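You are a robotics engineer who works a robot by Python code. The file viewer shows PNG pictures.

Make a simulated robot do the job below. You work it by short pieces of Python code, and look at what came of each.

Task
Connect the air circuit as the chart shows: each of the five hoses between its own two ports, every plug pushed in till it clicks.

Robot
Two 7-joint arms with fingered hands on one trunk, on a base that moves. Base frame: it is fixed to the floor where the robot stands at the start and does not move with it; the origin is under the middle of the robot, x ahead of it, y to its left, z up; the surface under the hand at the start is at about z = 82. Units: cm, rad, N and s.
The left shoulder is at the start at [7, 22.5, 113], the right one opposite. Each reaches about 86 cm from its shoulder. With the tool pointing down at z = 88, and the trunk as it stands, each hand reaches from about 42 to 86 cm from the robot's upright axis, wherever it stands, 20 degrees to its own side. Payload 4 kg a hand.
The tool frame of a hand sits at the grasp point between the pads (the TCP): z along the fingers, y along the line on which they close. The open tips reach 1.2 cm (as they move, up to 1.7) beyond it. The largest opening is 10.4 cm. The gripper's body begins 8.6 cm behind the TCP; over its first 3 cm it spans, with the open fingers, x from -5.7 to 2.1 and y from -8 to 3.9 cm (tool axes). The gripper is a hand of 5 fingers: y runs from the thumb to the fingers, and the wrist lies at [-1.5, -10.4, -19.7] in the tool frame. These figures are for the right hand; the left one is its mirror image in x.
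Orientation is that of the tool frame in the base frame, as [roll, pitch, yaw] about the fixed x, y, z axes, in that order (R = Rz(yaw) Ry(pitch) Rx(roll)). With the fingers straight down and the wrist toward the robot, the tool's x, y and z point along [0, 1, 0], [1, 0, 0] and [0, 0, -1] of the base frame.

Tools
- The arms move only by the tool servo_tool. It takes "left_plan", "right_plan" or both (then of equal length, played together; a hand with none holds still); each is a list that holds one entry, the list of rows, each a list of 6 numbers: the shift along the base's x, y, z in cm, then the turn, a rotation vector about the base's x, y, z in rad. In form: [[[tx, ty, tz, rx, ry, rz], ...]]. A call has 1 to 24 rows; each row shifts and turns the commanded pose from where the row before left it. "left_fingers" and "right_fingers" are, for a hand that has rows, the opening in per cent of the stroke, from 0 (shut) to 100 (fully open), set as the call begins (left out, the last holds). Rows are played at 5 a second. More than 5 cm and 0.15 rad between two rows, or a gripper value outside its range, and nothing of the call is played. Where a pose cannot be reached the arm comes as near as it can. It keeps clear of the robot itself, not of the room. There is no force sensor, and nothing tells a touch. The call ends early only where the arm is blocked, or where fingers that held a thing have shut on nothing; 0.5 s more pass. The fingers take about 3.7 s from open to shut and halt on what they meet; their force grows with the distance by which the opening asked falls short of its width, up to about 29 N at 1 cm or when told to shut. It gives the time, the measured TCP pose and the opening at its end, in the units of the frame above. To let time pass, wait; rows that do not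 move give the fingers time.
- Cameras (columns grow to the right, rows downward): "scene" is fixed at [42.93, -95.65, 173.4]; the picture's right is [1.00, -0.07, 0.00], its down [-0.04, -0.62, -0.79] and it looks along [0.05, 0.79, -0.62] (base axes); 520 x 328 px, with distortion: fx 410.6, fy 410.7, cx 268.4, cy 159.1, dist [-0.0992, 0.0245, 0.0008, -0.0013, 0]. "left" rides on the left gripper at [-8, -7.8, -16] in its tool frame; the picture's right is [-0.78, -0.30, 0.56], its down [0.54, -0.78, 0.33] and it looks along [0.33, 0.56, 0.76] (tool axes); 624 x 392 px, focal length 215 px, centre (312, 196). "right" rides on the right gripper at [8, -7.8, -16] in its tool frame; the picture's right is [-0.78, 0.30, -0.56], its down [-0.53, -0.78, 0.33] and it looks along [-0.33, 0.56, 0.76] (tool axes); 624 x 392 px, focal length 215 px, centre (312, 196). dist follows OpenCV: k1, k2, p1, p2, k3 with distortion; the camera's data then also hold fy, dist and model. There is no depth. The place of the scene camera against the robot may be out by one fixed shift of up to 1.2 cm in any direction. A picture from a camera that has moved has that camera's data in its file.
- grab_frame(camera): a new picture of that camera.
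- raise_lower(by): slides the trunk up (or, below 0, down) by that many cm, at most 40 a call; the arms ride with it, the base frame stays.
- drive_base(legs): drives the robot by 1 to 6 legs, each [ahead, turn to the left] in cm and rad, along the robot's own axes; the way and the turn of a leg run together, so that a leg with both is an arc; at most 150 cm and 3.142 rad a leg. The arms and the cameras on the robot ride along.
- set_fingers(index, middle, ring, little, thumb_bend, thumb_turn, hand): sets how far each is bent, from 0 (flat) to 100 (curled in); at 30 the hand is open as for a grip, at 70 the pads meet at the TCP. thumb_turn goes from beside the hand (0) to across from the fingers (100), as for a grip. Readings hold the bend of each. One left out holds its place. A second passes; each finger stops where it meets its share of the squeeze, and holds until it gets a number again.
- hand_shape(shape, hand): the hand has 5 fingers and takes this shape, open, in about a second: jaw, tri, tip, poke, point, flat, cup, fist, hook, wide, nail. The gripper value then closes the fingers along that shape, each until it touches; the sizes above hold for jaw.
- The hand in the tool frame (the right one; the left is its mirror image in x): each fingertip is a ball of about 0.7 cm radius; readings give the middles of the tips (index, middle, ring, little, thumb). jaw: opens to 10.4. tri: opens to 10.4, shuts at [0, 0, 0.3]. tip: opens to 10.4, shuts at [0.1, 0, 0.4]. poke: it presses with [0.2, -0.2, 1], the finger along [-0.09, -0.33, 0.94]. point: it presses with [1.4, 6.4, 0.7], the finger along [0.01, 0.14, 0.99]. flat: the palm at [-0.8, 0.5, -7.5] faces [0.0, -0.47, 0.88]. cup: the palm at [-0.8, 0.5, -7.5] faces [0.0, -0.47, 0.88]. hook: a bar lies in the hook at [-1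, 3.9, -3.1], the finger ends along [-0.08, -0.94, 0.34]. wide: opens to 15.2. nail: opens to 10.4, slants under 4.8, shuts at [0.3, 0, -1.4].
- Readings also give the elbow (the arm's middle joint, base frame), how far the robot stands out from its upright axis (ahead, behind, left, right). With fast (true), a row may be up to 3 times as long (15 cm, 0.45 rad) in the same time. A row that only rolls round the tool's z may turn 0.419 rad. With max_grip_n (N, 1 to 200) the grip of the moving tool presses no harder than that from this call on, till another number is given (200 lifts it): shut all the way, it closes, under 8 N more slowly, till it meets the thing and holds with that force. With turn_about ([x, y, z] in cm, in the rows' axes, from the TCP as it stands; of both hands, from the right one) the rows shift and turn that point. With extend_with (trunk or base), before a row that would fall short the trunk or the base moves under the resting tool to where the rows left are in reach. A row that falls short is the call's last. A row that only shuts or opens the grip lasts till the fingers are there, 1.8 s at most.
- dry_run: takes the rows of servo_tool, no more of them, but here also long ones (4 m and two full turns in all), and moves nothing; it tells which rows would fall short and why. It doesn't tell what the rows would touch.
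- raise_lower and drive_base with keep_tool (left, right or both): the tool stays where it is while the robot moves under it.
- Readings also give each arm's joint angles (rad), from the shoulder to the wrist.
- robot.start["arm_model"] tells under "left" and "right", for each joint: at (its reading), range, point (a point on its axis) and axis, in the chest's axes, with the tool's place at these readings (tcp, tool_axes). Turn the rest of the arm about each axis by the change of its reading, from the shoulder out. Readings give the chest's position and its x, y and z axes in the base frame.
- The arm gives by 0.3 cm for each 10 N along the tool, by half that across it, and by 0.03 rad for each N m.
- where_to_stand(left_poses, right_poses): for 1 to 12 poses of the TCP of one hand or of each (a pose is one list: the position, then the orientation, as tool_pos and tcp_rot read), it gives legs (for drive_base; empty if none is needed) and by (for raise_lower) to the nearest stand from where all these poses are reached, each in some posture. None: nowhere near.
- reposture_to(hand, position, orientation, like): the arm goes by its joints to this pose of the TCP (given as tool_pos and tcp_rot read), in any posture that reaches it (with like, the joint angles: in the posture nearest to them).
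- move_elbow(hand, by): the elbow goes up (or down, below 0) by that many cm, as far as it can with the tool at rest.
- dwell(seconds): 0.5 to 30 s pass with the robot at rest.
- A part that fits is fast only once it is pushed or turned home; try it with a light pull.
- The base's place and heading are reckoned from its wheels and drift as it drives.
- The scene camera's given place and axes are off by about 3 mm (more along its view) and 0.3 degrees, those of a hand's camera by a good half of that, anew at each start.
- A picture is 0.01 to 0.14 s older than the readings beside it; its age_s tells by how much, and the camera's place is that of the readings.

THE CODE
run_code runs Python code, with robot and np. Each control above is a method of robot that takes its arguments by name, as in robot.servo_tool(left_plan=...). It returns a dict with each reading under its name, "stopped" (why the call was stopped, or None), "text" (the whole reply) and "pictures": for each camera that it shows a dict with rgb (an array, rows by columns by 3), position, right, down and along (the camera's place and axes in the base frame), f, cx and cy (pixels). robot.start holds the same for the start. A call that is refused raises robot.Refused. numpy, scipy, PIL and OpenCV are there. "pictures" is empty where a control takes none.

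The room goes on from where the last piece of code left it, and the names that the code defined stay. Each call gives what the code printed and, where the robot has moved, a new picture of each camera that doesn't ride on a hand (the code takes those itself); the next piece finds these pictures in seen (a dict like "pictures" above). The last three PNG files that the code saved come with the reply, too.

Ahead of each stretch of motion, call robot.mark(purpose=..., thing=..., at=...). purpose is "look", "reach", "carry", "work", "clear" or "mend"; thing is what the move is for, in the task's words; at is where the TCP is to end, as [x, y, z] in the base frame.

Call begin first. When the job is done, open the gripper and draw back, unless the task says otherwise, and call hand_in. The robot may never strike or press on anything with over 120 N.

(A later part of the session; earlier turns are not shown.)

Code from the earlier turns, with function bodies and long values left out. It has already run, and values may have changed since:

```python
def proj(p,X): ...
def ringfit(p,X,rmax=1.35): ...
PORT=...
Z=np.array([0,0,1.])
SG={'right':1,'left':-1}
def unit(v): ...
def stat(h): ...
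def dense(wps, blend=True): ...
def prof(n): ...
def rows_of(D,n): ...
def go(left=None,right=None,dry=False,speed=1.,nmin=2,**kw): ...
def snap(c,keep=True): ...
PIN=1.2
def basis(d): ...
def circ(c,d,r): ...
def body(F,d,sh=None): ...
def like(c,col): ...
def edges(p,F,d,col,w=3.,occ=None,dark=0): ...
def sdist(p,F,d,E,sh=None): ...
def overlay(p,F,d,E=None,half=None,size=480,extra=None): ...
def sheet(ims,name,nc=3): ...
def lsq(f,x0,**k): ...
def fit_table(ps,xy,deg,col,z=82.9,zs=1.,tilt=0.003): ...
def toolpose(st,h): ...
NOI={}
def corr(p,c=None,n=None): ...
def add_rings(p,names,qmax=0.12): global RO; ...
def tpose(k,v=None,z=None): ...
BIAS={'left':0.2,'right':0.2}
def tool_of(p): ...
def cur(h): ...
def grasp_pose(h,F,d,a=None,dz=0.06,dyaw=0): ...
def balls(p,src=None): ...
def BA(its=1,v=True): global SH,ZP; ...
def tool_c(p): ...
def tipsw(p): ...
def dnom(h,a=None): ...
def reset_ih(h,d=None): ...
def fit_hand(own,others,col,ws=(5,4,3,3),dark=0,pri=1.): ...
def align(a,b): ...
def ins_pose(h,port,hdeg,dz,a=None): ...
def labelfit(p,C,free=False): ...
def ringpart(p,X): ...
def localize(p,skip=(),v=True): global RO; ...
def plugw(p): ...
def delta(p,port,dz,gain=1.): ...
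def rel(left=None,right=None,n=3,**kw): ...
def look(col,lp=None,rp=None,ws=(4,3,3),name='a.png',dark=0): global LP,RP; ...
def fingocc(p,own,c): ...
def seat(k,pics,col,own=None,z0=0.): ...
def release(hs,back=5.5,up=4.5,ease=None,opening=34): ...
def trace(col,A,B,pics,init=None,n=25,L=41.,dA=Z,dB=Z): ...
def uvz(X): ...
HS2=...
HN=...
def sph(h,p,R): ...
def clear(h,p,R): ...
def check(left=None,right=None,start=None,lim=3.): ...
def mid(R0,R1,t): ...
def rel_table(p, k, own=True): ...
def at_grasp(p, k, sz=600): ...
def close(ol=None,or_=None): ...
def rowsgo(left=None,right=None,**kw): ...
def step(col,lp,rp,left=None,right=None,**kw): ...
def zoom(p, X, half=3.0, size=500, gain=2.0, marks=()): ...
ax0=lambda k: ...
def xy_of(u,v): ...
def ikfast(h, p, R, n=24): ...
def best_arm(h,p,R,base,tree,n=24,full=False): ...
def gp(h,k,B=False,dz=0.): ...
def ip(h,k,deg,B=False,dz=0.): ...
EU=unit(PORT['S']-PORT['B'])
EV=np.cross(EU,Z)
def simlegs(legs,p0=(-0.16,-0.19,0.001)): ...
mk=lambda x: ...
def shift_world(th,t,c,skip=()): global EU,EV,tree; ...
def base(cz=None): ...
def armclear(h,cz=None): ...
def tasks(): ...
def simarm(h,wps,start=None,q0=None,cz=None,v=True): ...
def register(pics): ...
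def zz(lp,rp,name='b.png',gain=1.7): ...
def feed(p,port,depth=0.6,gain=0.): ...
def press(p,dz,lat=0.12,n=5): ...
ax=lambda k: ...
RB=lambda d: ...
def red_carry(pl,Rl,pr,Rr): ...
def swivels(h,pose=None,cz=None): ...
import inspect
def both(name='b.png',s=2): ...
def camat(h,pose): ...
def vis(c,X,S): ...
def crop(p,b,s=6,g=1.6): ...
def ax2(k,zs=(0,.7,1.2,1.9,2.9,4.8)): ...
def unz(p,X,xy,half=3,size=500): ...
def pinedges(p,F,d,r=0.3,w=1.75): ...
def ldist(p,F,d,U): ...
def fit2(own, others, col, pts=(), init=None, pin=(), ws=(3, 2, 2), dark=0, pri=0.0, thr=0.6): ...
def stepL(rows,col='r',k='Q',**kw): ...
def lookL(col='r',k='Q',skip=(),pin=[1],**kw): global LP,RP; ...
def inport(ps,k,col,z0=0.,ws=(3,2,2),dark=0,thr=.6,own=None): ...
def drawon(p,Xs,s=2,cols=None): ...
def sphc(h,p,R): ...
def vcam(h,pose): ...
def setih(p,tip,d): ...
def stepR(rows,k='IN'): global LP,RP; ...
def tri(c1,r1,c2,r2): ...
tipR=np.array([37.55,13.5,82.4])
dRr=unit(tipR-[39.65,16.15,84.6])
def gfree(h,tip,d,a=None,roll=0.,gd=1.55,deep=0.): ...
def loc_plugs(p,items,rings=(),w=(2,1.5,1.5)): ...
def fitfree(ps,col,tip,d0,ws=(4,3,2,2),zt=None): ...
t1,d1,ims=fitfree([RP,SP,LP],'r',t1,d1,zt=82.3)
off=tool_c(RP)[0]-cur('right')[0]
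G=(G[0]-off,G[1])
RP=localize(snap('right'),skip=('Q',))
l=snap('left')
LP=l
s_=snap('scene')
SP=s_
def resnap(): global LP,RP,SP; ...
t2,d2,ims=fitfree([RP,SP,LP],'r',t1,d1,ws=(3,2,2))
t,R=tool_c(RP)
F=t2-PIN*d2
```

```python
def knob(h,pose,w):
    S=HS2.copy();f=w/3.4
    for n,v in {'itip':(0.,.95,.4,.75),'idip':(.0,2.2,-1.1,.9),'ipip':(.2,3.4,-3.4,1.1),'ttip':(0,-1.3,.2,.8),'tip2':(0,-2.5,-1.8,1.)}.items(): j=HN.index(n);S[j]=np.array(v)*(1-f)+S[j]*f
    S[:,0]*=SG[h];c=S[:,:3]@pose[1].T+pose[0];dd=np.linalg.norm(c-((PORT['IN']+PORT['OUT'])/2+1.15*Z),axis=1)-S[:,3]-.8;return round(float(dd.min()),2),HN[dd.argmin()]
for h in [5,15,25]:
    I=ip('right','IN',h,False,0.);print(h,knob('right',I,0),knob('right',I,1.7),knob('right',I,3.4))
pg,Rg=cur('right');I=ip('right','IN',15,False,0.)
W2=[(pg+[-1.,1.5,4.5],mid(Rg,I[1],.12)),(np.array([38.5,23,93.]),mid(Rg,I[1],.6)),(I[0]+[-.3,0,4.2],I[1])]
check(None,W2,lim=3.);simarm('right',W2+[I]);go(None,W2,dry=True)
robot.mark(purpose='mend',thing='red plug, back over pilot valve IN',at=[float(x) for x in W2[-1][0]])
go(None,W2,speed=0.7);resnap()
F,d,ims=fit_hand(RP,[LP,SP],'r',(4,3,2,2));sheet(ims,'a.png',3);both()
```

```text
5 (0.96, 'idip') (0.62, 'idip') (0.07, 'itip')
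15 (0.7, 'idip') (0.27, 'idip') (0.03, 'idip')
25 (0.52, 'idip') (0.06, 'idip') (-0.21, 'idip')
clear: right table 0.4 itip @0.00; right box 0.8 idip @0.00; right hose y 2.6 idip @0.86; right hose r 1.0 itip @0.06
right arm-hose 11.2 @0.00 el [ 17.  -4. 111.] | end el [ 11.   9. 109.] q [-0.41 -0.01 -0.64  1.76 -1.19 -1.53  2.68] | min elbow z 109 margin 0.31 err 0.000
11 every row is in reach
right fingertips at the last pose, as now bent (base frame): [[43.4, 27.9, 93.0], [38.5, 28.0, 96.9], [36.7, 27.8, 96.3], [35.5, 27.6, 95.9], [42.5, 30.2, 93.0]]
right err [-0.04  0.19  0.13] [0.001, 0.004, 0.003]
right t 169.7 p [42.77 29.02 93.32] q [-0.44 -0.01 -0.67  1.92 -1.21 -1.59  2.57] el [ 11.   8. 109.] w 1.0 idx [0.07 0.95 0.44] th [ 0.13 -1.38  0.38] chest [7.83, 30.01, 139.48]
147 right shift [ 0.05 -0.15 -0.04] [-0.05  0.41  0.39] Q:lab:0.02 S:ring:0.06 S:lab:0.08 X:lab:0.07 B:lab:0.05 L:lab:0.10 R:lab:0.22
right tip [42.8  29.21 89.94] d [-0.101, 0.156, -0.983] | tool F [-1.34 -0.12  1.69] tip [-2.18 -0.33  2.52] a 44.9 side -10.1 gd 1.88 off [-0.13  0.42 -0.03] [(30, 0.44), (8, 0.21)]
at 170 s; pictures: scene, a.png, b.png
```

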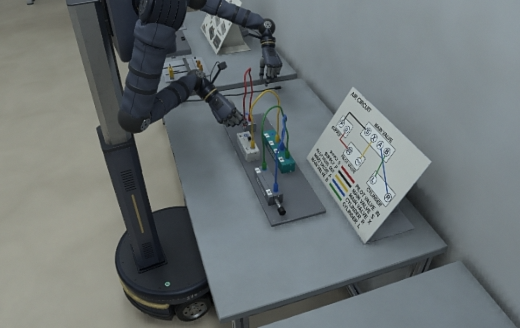

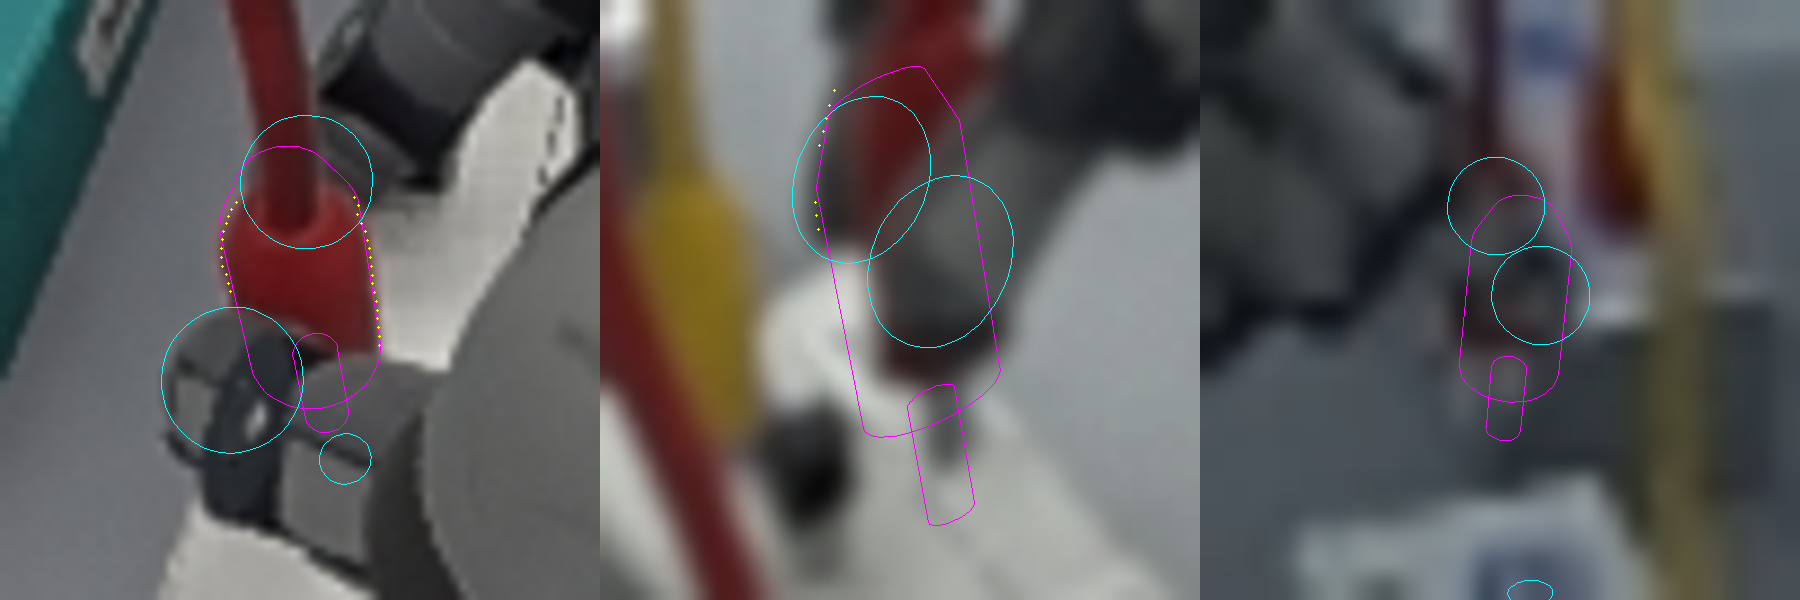

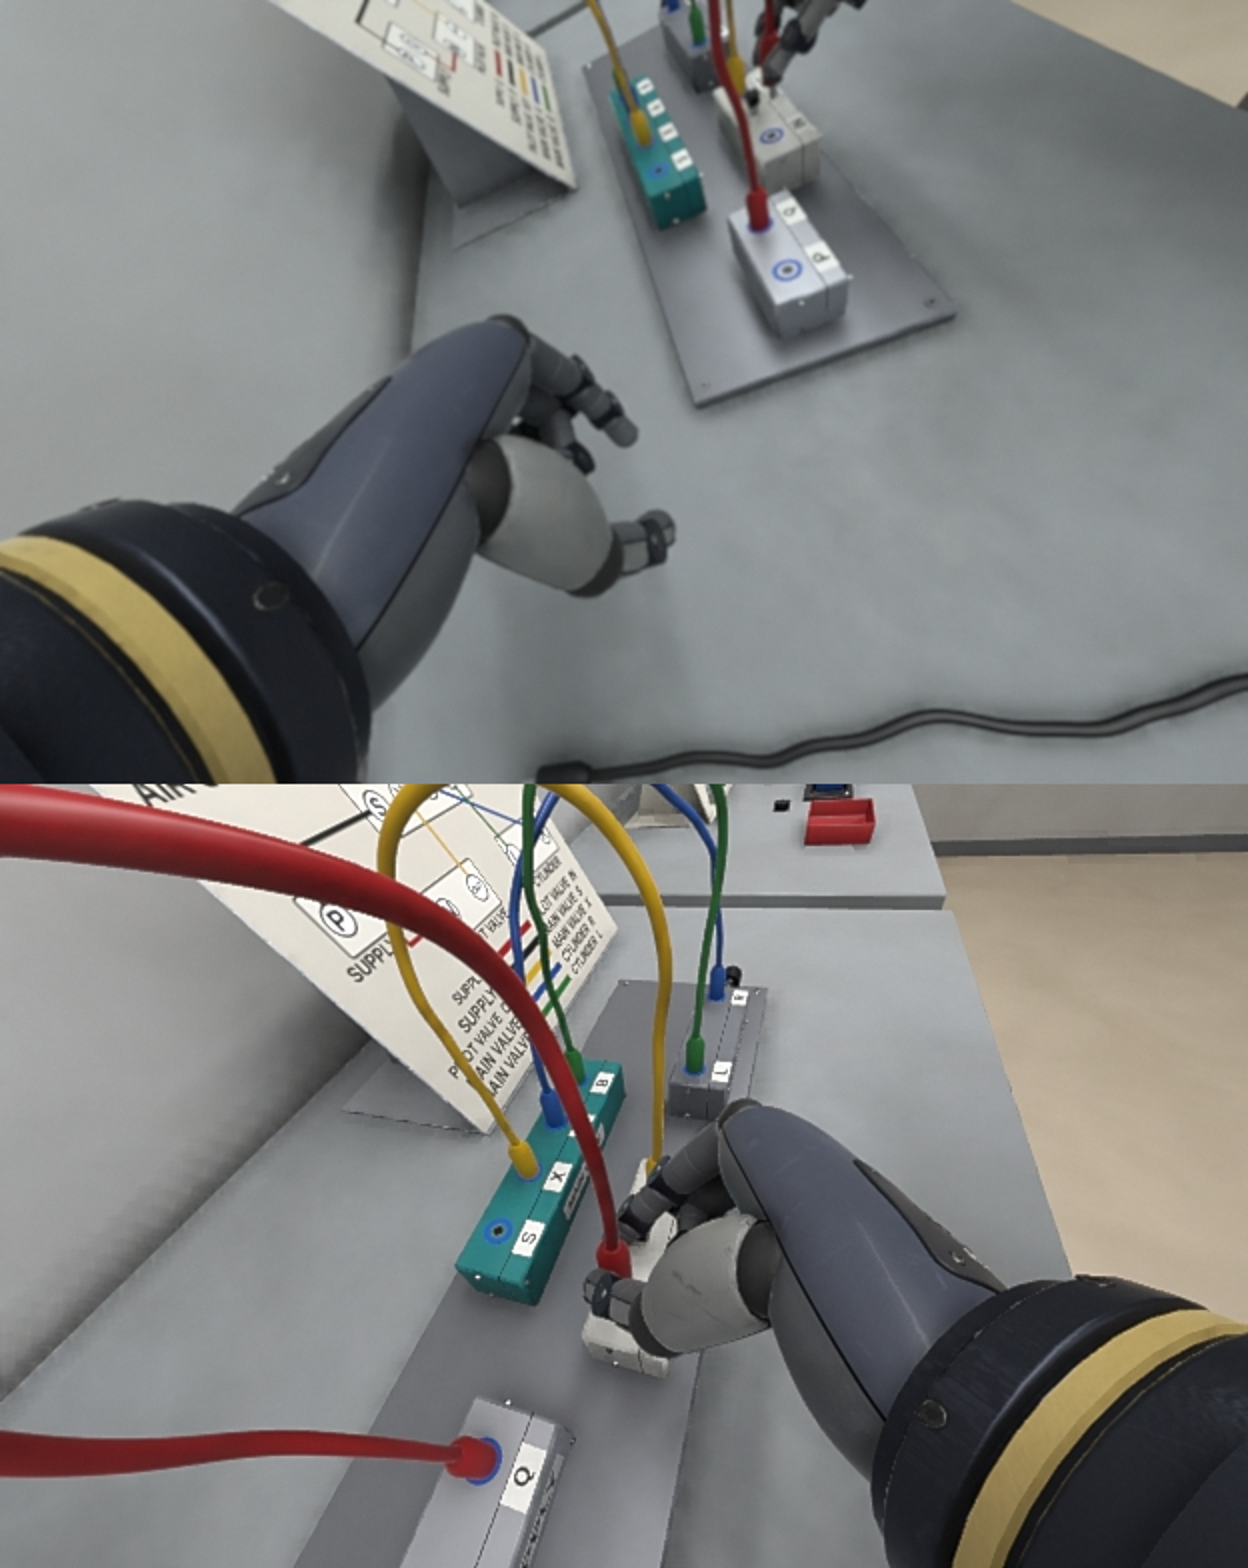

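```python
XC=PORT['IN']+5.3*Z
mk=[[PORT['IN'],PORT['IN']+8*Z]]+[[PORT['IN']+z*Z-.15*e,PORT['IN']+z*Z+.15*e] for z in (3,4.2,7.1) for e in (EU,EV)]
sheet([zoom(p,XC,3,size=600,gain=1.6,marks=mk) for p in (RP,LP,SP)],'a.png',3)
```

```text
at 170 s; pictures: a.png
```

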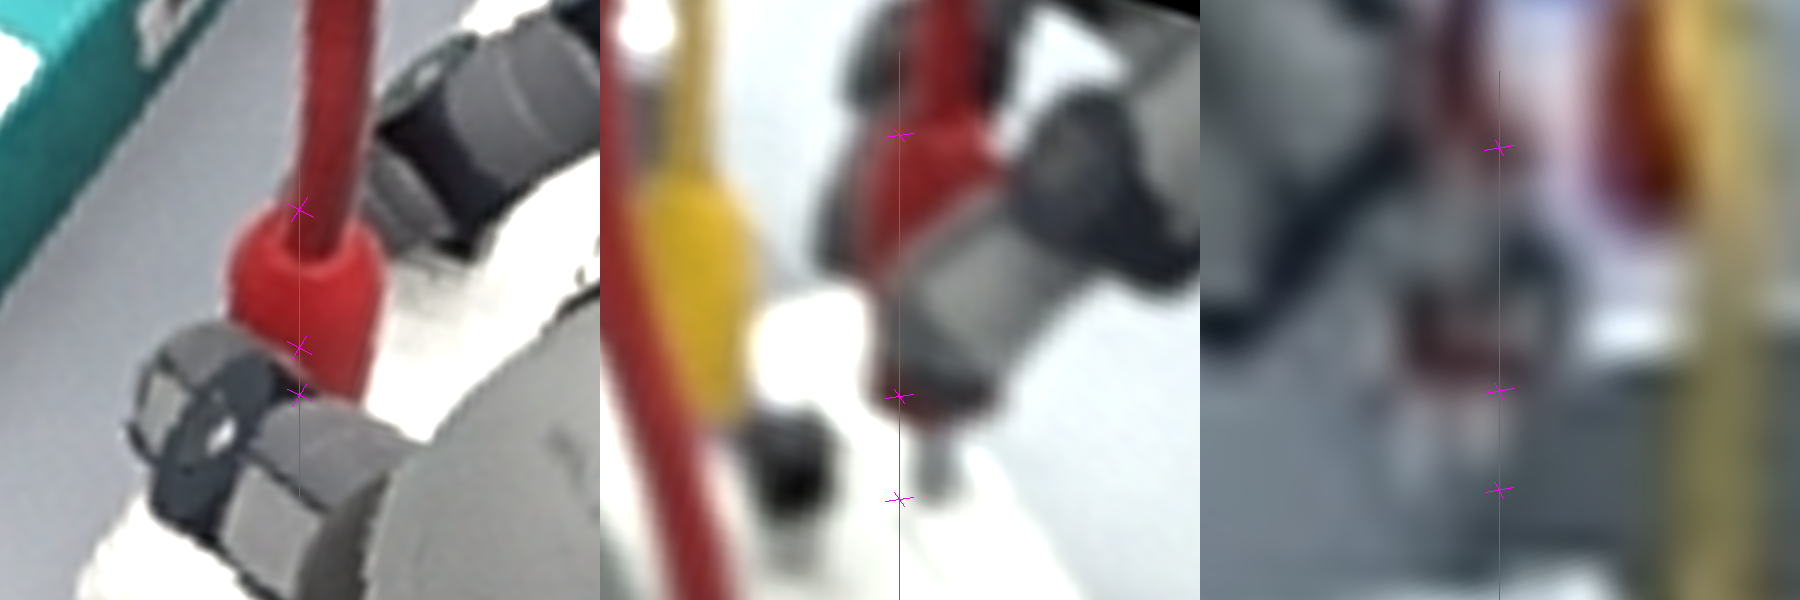

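```python
src=inspect.getsource(fit2).replace("thr=0.6):","thr=0.6,use=None):").replace("Es=[edges(p,*par(x),col,w,None,dark) for p in ps]","Es=[edges(p,*par(x),col,w,None,dark) if use is None or i in use else np.zeros((0,4)) for i,p in enumerate(ps)]")
exec(src);FIT2SRC=src
U=lambda p,xy,X=None:unz(p,XC if X is None else X,xy,3,600)[0]
pts=[(0,-2.9,U(RP,[312,235]),.7),(1,-2.9,U(LP,[343,137]),.4),(1,PIN,U(LP,[336,500]),.3),(2,0.6,U(SP,[272,435]),.5)]
F,d,ims=fit2(RP,[LP,SP],'r',pts,init=(PORT['IN']+[-.35,.1,4.2],-Z),use=[0]);sheet(ims,'a.png',3)
```

```text
right d [0.002, 0.061, -0.998] | tool F [-1.11 -0.31  1.28] tip [-1.9  -0.38  2.19] a 49.2 side -3.3 sd tip [0.04 0.09 0.05] [(35, 0.01, 0.24)] {}
   >> IN tip off [-0.34  0.42  3.09] face off [-0.34  0.35  4.29] lean 3.5
at 170 s; pictures: a.png
```

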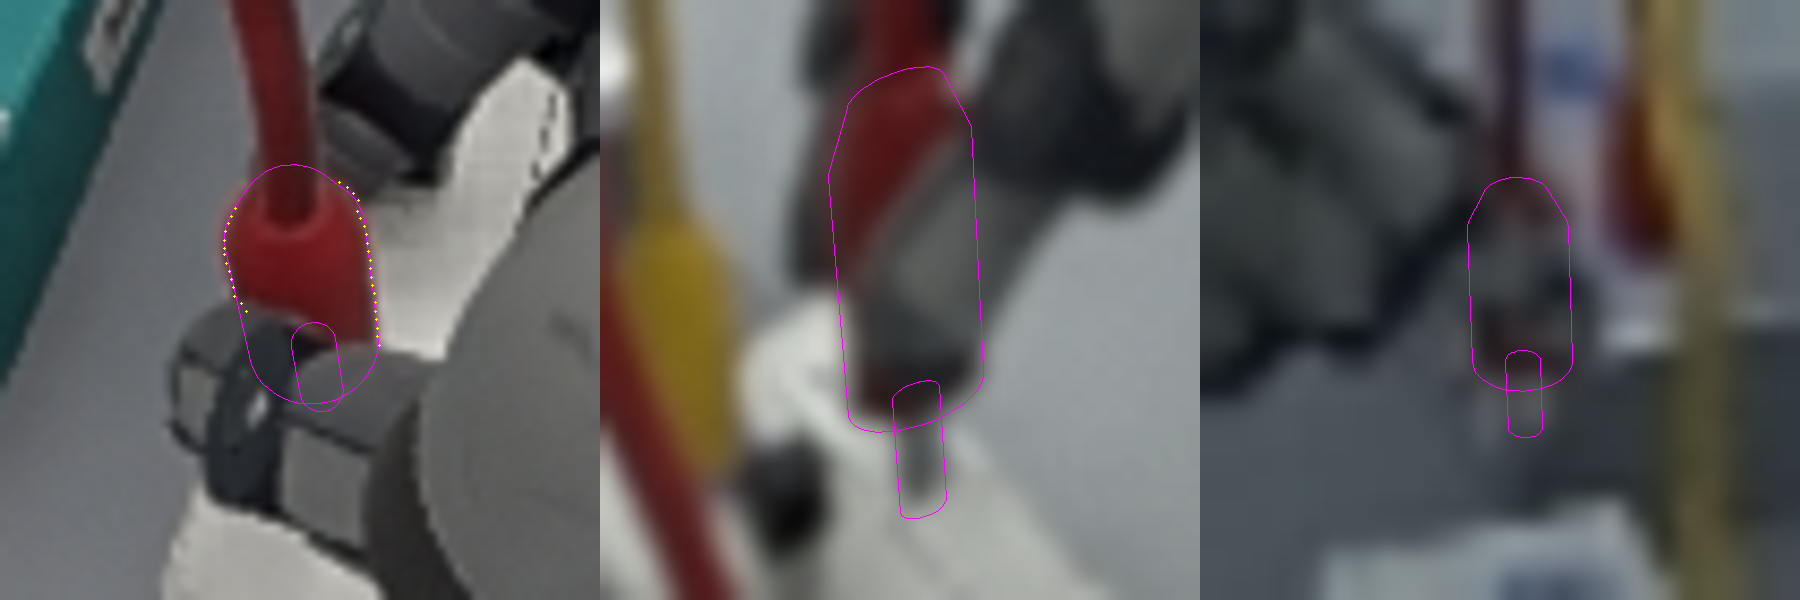

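```python
HR=ins_pose('right','IN',4,0.45);SR=ins_pose('right','IN',4,-1.2)
print(knob('right',SR,0),knob('right',SR,1.7),knob('right',SR,3.4));check(None,[HR,SR],lim=3);q=simarm('right',[HR,SR])
if abs(q[6])<2.93:
    off=tool_c(RP)[0]-cur('right')[0];go(None,[(HR[0]-off,HR[1])],nmin=5);resnap()
    F,d,ims=fit2(RP,[LP,SP],'r',use=[0],pri=1.)
    XC=PORT['IN']+2.2*Z;sheet([zoom(p,XC,3,size=600,gain=1.4,marks=ax2('IN',(0,.45,1.65,4.55))) for p in (RP,LP,SP)]+ims,'a.png',3)
```

```text
(0.96, 'idip') (0.56, 'itip') (-0.09, 'itip')
clear: right box -0.2 itip @0.96; right hose r 2.8 idip @0.04
right arm-hose 18.6 @1.00 el [ 12.  13. 108.] | end el [ 12.  13. 108.] q [-0.34 -0.14 -0.59  1.65 -1.24 -1.67  2.72] | min elbow z 108 margin 0.27 err 0.000
right err [-0.06 -0.03 -0.1 ] [0.002, -0.006, -0.002]
right t 171.0 p [43.01 28.74 90.6 ] q [-0.3  -0.05 -0.69  1.72 -1.16 -1.79  2.72] el [ 14.  11. 107.] w 1.09 idx [0.07 0.95 0.44] th [ 0.03 -1.29  0.2 ] chest [7.7, 30.09, 139.45]
150 right shift [ 0.11 -0.2  -0.  ] [-0.29  0.49 -0.13] S:ring:0.05 S:lab:0.04 X:lab:0.11 A:lab:0.10 B:lab:0.06 L:lab:0.11
right d [-0.012, 0.045, -0.999] | tool F [-1.21 -0.3   1.36] tip [-2.   -0.42  2.25] a 48.4 side -5.8 sd tip [0.27 0.52 0.23] [(31, 0.13, 0.08)] {}
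   >> IN tip off [-0.05 -0.03  0.28] face off [-0.03 -0.09  1.48] lean 2.7
at 171 s; pictures: scene, a.png
```

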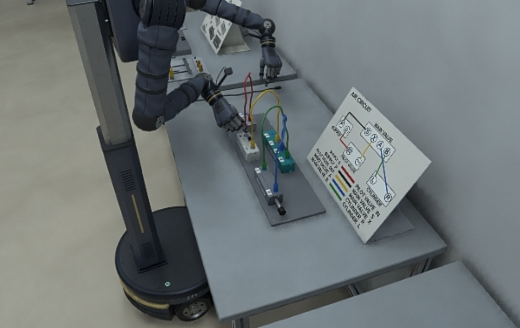

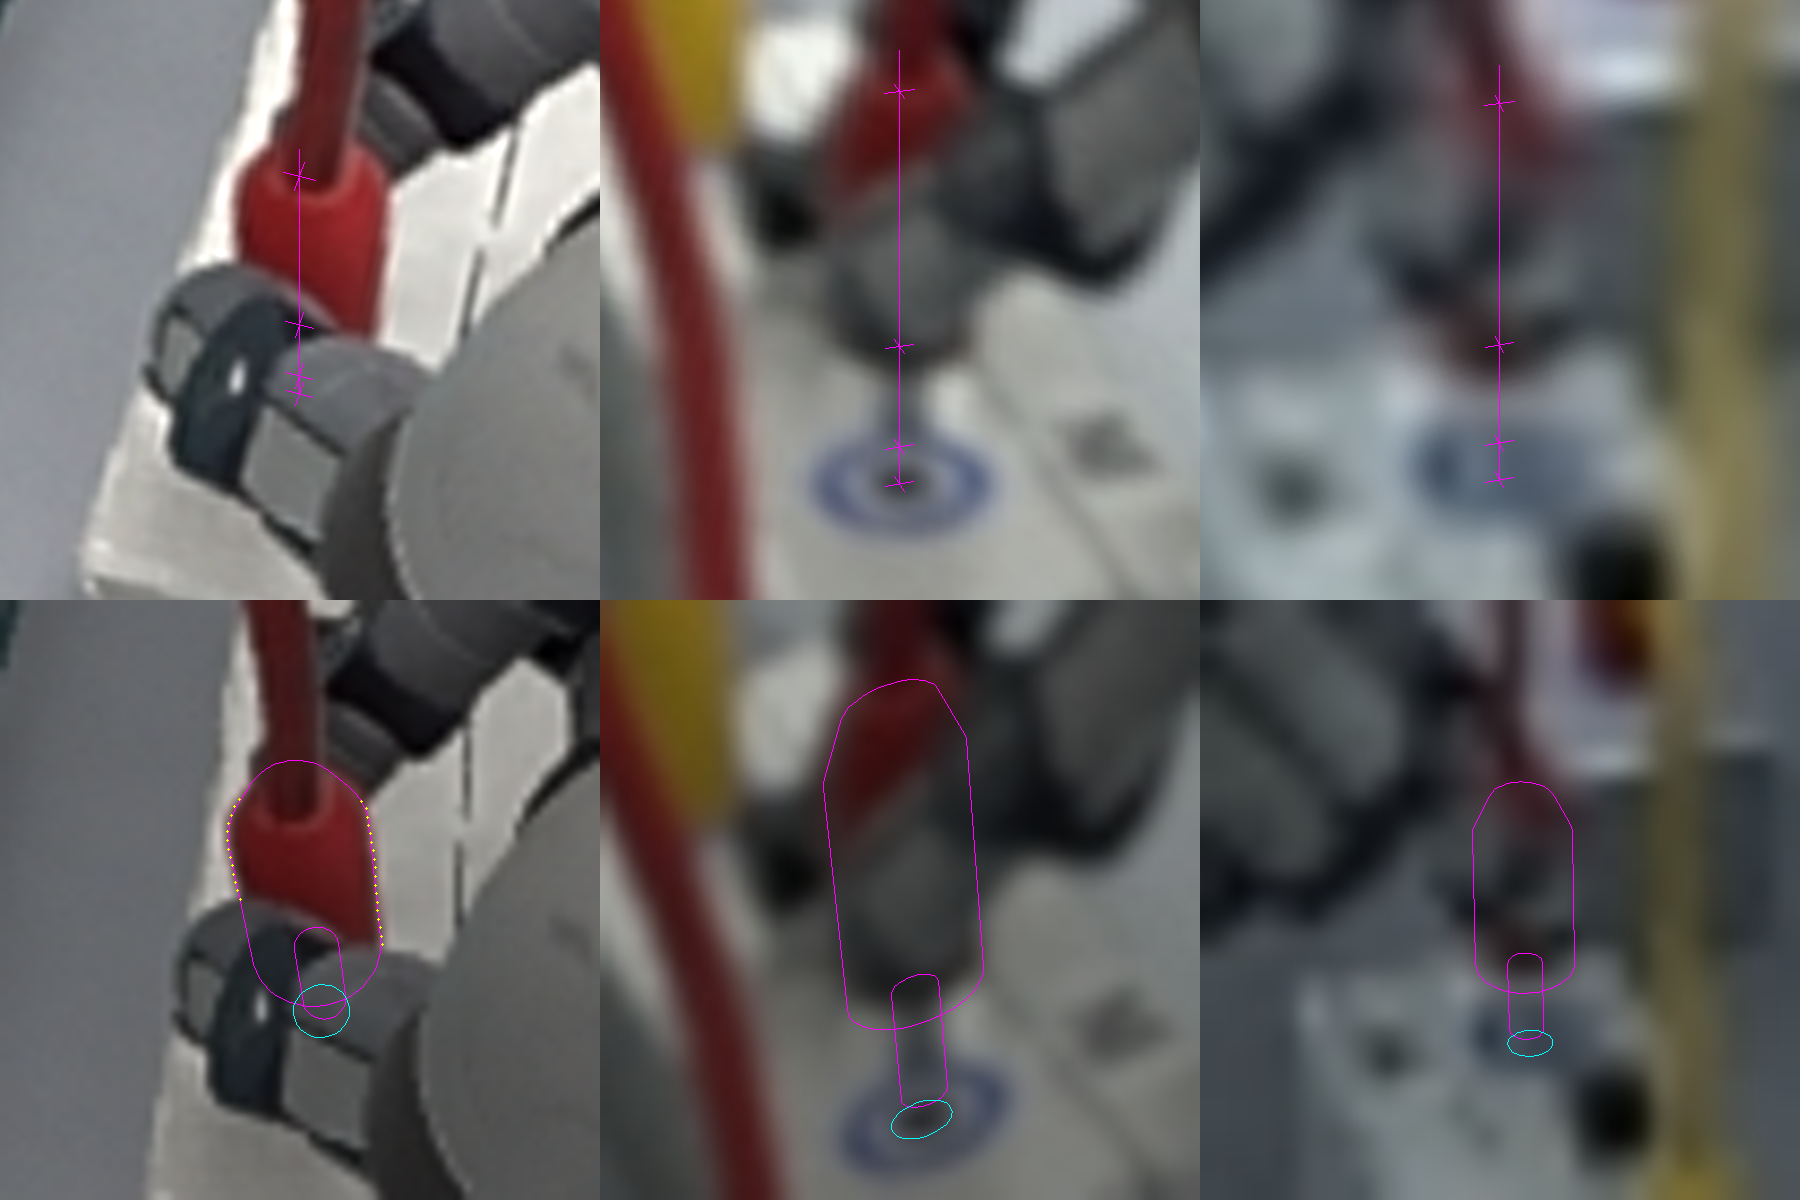

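```python
pts=[(0,-2.9,U(RP,[315,167]),.7),(1,-2.9,U(LP,[308,72]),.4),(1,PIN,U(LP,[302,447]),.3)]
F,d,ims=fit2(RP,[LP,SP],'r',pts,use=[0],pri=0.5)
e=F+PIN*d-PORT['IN']
if np.hypot(*e[:2])<.25:
    robot.mark(purpose='work',thing='red plug, push into pilot valve IN',at=[float(x) for x in cur('right')[0]-1.65*Z])
    def stepR(rows,k='IN'):
        t0=tool_c(RP)[0];rowsgo(None,rows);resnap()
        print('cmd',np.sum([x[:3] for x in rows],axis=0),'moved',tool_c(RP)[0]-t0);F,d=plugw(RP);print('rigid: face off',F-PORT[k])
        sheet([zoom(p,PORT[k]+1.8*Z,3,size=600,gain=1.4,marks=ax(k)) for p in (RP,LP)]+[zoom(SP,PORT[k]+1.8*Z,6,size=600,gain=1.4)]+[overlay(corr(p),F,d,size=600) for p in (RP,LP,SP)],'a.png',3)
    stepR(feed(RP,'IN',.5,0.))
```

```text
right d [0.008, 0.036, -0.999] | tool F [-1.1  -0.33  1.23] tip [-1.87 -0.44  2.14] a 49.5 side -5.2 sd tip [0.04 0.12 0.08] [(33, 0.11, 0.13)] {}
   >> IN tip off [-0.03 -0.01  0.45] face off [-0.04 -0.05  1.65] lean 2.1
right t 173.0 p [43.04 28.59 89.76] q [-0.29 -0.03 -0.71  1.69 -1.13 -1.8   2.75] el [ 15.  11. 107.] w 1.03 idx [0.07 0.95 0.44] th [ 0.14 -1.28  0.16] chest [7.43, 30.16, 139.46]
153 right shift [ 0.09 -0.11  0.02] [ 0.04  0.18 -0.49] S:ring:0.04 S:lab:0.19 X:lab:0.05 A:lab:0.06 B:lab:0.11 L:lab:0.11
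cmd [ 0.03  0.01 -0.95] moved [ 0.03 -0.07 -0.82]
rigid: face off [-0.01 -0.12  0.83]
at 173 s; pictures: scene, a.png
```

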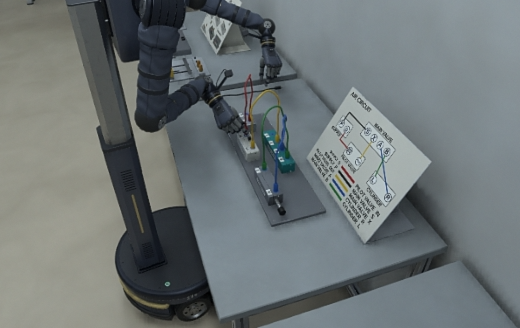

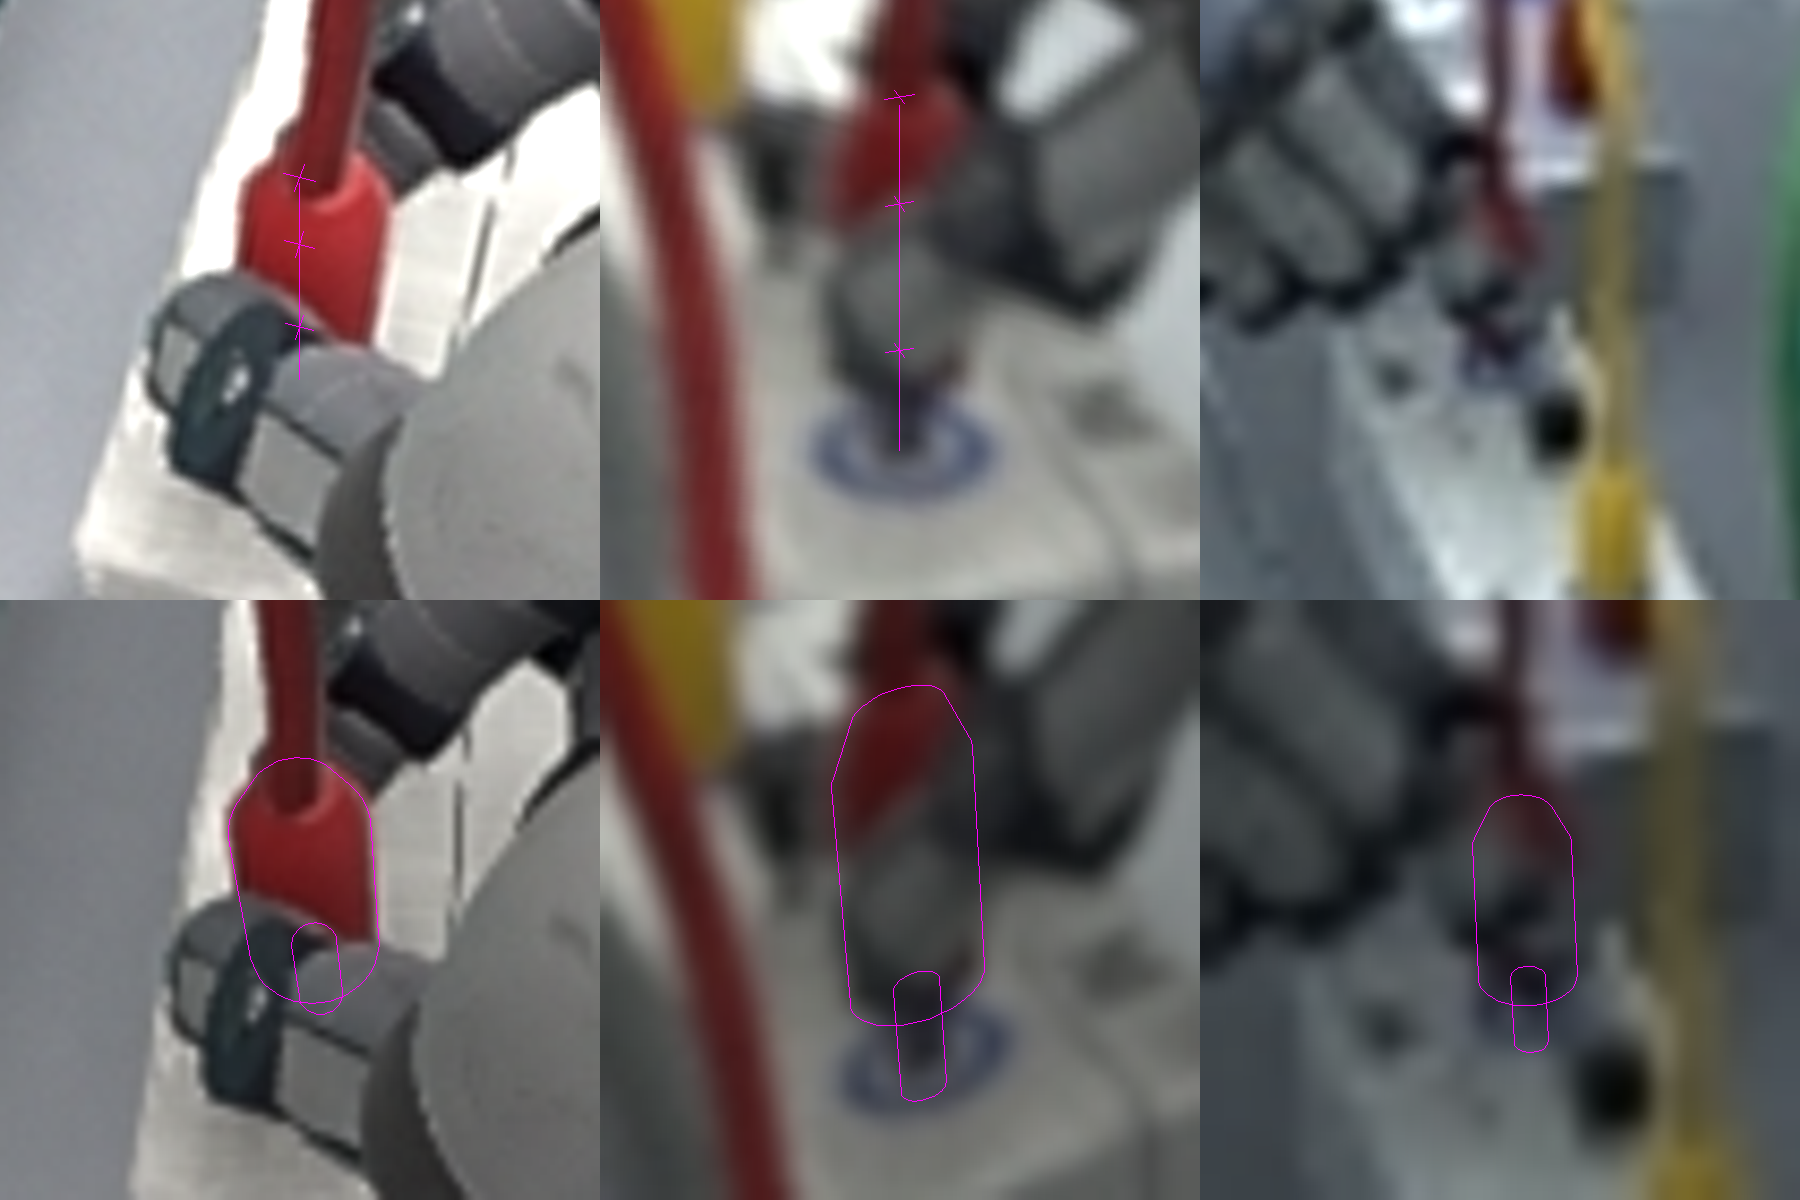

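```python
t00=tool_c(RP)[0]
stepR([r+np.array([0,.1,0])/3 for r in press(RP,.55,lat=.04,n=3)])
```

```text
right t 174.0 p [43.15 28.68 89.39] q [-0.27 -0.01 -0.73  1.67 -1.1  -1.82  2.78] el [ 16.  11. 107.] w 0.86 idx [0.07 0.95 0.44] th [ 0.06 -1.14  0.23] chest [7.64, 30.08, 139.5]
156 right shift [-0.03 -0.1   0.03] [-0.47 -0.2   0.29] S:ring:0.06 S:lab:0.08 X:lab:0.20 A:lab:0.08 B:lab:0.10 L:lab:0.05
cmd [-0.03  0.12 -0.55] moved [-0.01  0.09 -0.35]
rigid: face off [-0.02 -0.03  0.47]
at 174 s; pictures: scene, a.png
```

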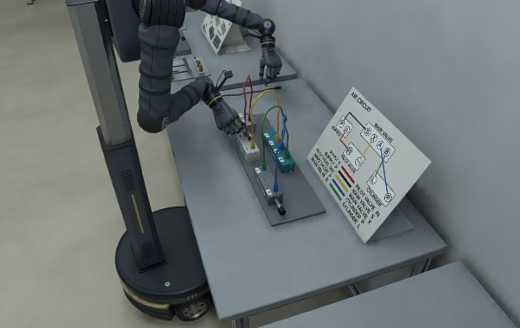

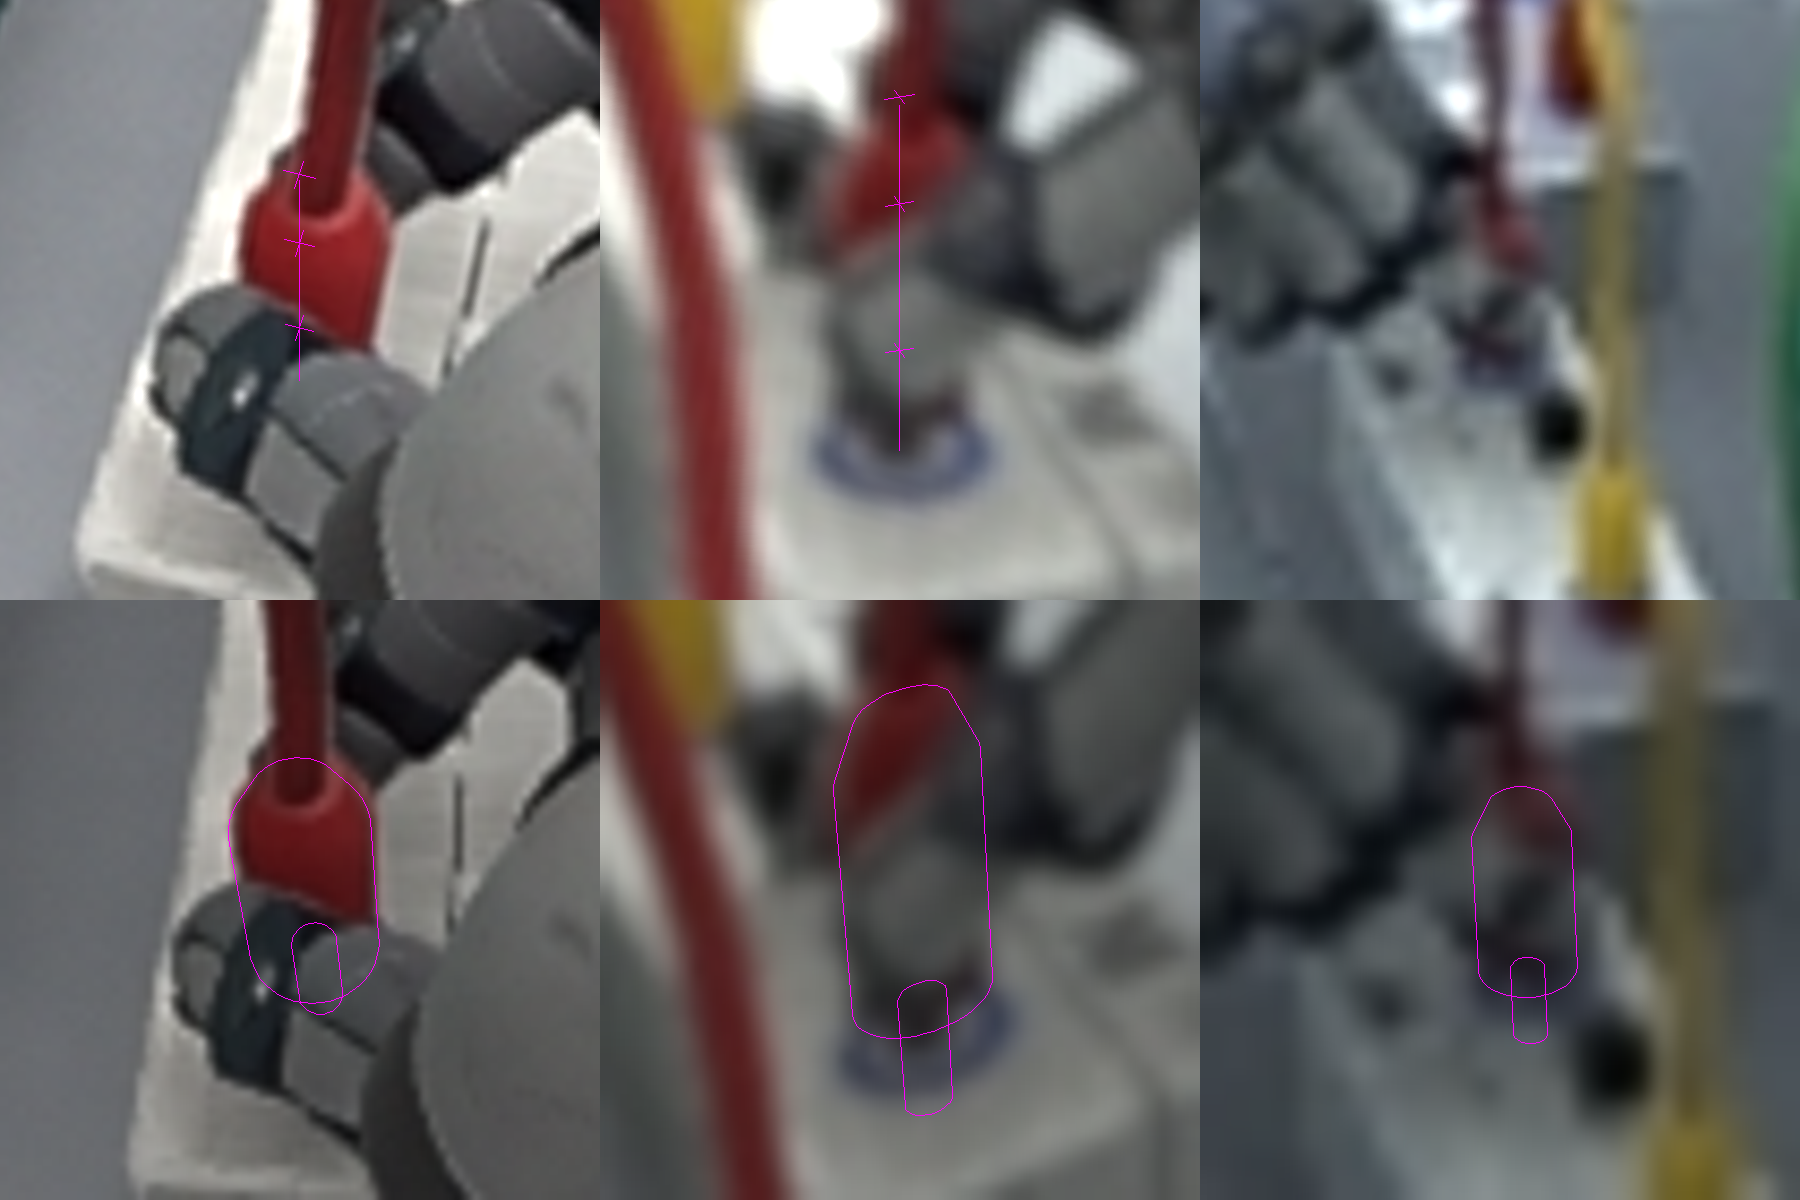

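```python
stepR([r+np.array([0.05,.1,0])/5 for r in press(RP,.85,lat=.08,n=5)])
i1=inport([RP],'IN','r')
```

```text
right t 175.1 p [43.13 28.79 88.87] q [-0.26 -0.02 -0.73  1.64 -1.1  -1.81  2.81] el [ 16.  11. 107.] w 0.87 idx [0.07 0.95 0.44] th [ 0.06 -1.14  0.23] chest [7.63, 30.07, 139.49]
159 right shift [ 0.04 -0.15 -0.08] [ 0.82 -0.05 -1.22] S:ring:0.10 S:lab:0.06 X:lab:0.17 A:lab:0.17 L:lab:0.11 R:lab:0.13
cmd [-0.02  0.15 -0.85] moved [ 0.04  0.08 -0.65]
rigid: face off [ 0.03  0.05 -0.17]
IN r face z -0.15 +- 0.21 tilt [-0.2  2.9] xy [0.02 0.  ] [28]
at 175 s; pictures: scene, a.png
```

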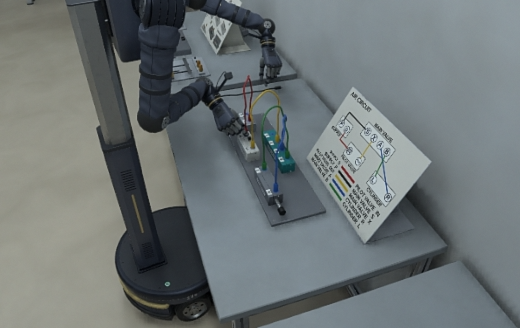

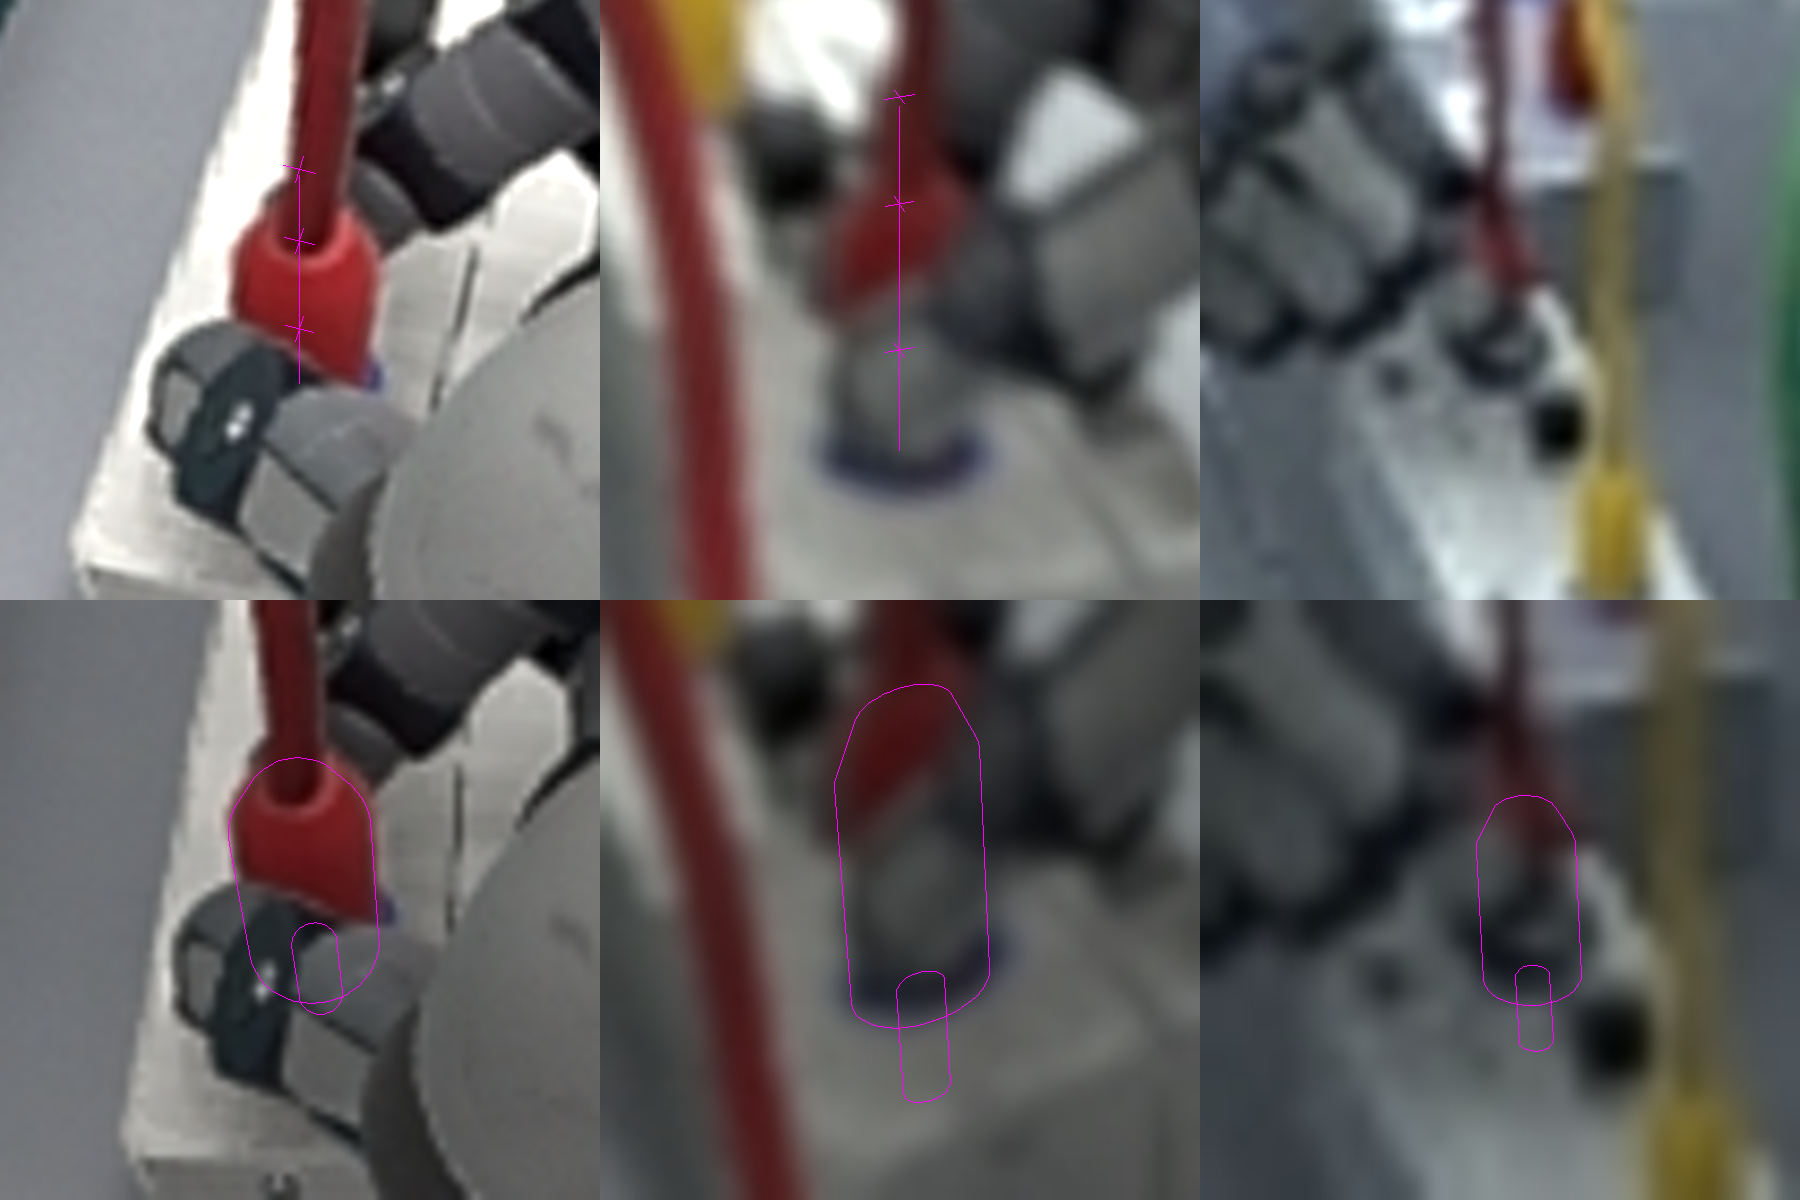

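```python
zs=[zoom(p,PORT['IN']+1.8*Z,3,size=500,gain=1.4,marks=ax('IN')) for p in (RP,LP)]
stepR(press(RP,.25,lat=.04,n=2));zs+=[zoom(p,PORT['IN']+1.8*Z,3,size=500,gain=1.4,marks=ax('IN')) for p in (RP,LP)]
stepR(press(RP,-1.2,lat=.14,n=3));zs+=[zoom(p,PORT['IN']+1.8*Z,3,size=500,gain=1.4,marks=ax('IN')) for p in (RP,LP)]
sheet(zs[::2]+zs[1::2],'a.png',3)
```

```text
right t 175.8 p [43.16 28.73 88.85] q [-0.26 -0.02 -0.73  1.64 -1.11 -1.81  2.81] el [ 16.  11. 107.] w 0.88 idx [0.29 1.   0.41] th [ 0.06 -1.14  0.23] chest [7.57, 30.11, 139.52]
162 right shift [-0.03  0.   -0.06] [0.62 0.03 0.15] S:ring:0.10 S:lab:0.01 X:lab:0.12 A:lab:0.10 B:lab:0.06 L:lab:0.06 R:lab:0.13
cmd [-0.03  0.02 -0.25] moved [-0.04  0.09  0.01]
rigid: face off [-0.01  0.14 -0.17]
right t 176.8 p [43.28 29.01 88.97] q [-0.26 -0.02 -0.73  1.66 -1.1  -1.81  2.78] el [ 15.  11. 107.] w 0.83 idx [0.29 1.   0.41] th [-0.08 -1.19  0.17] chest [7.87, 30.07, 139.44]
165 right shift [-0.06 -0.25  0.08] [-0.6  -0.05  0.37] Q:lab:0.05 S:ring:0.10 S:lab:0.20 X:lab:0.05 A:lab:0.07
cmd [ 0.12 -0.08  1.2 ] moved [0.11 0.02 0.26]
rigid: face off [0.07 0.16 0.1 ]
at 177 s; pictures: scene, a.png
```

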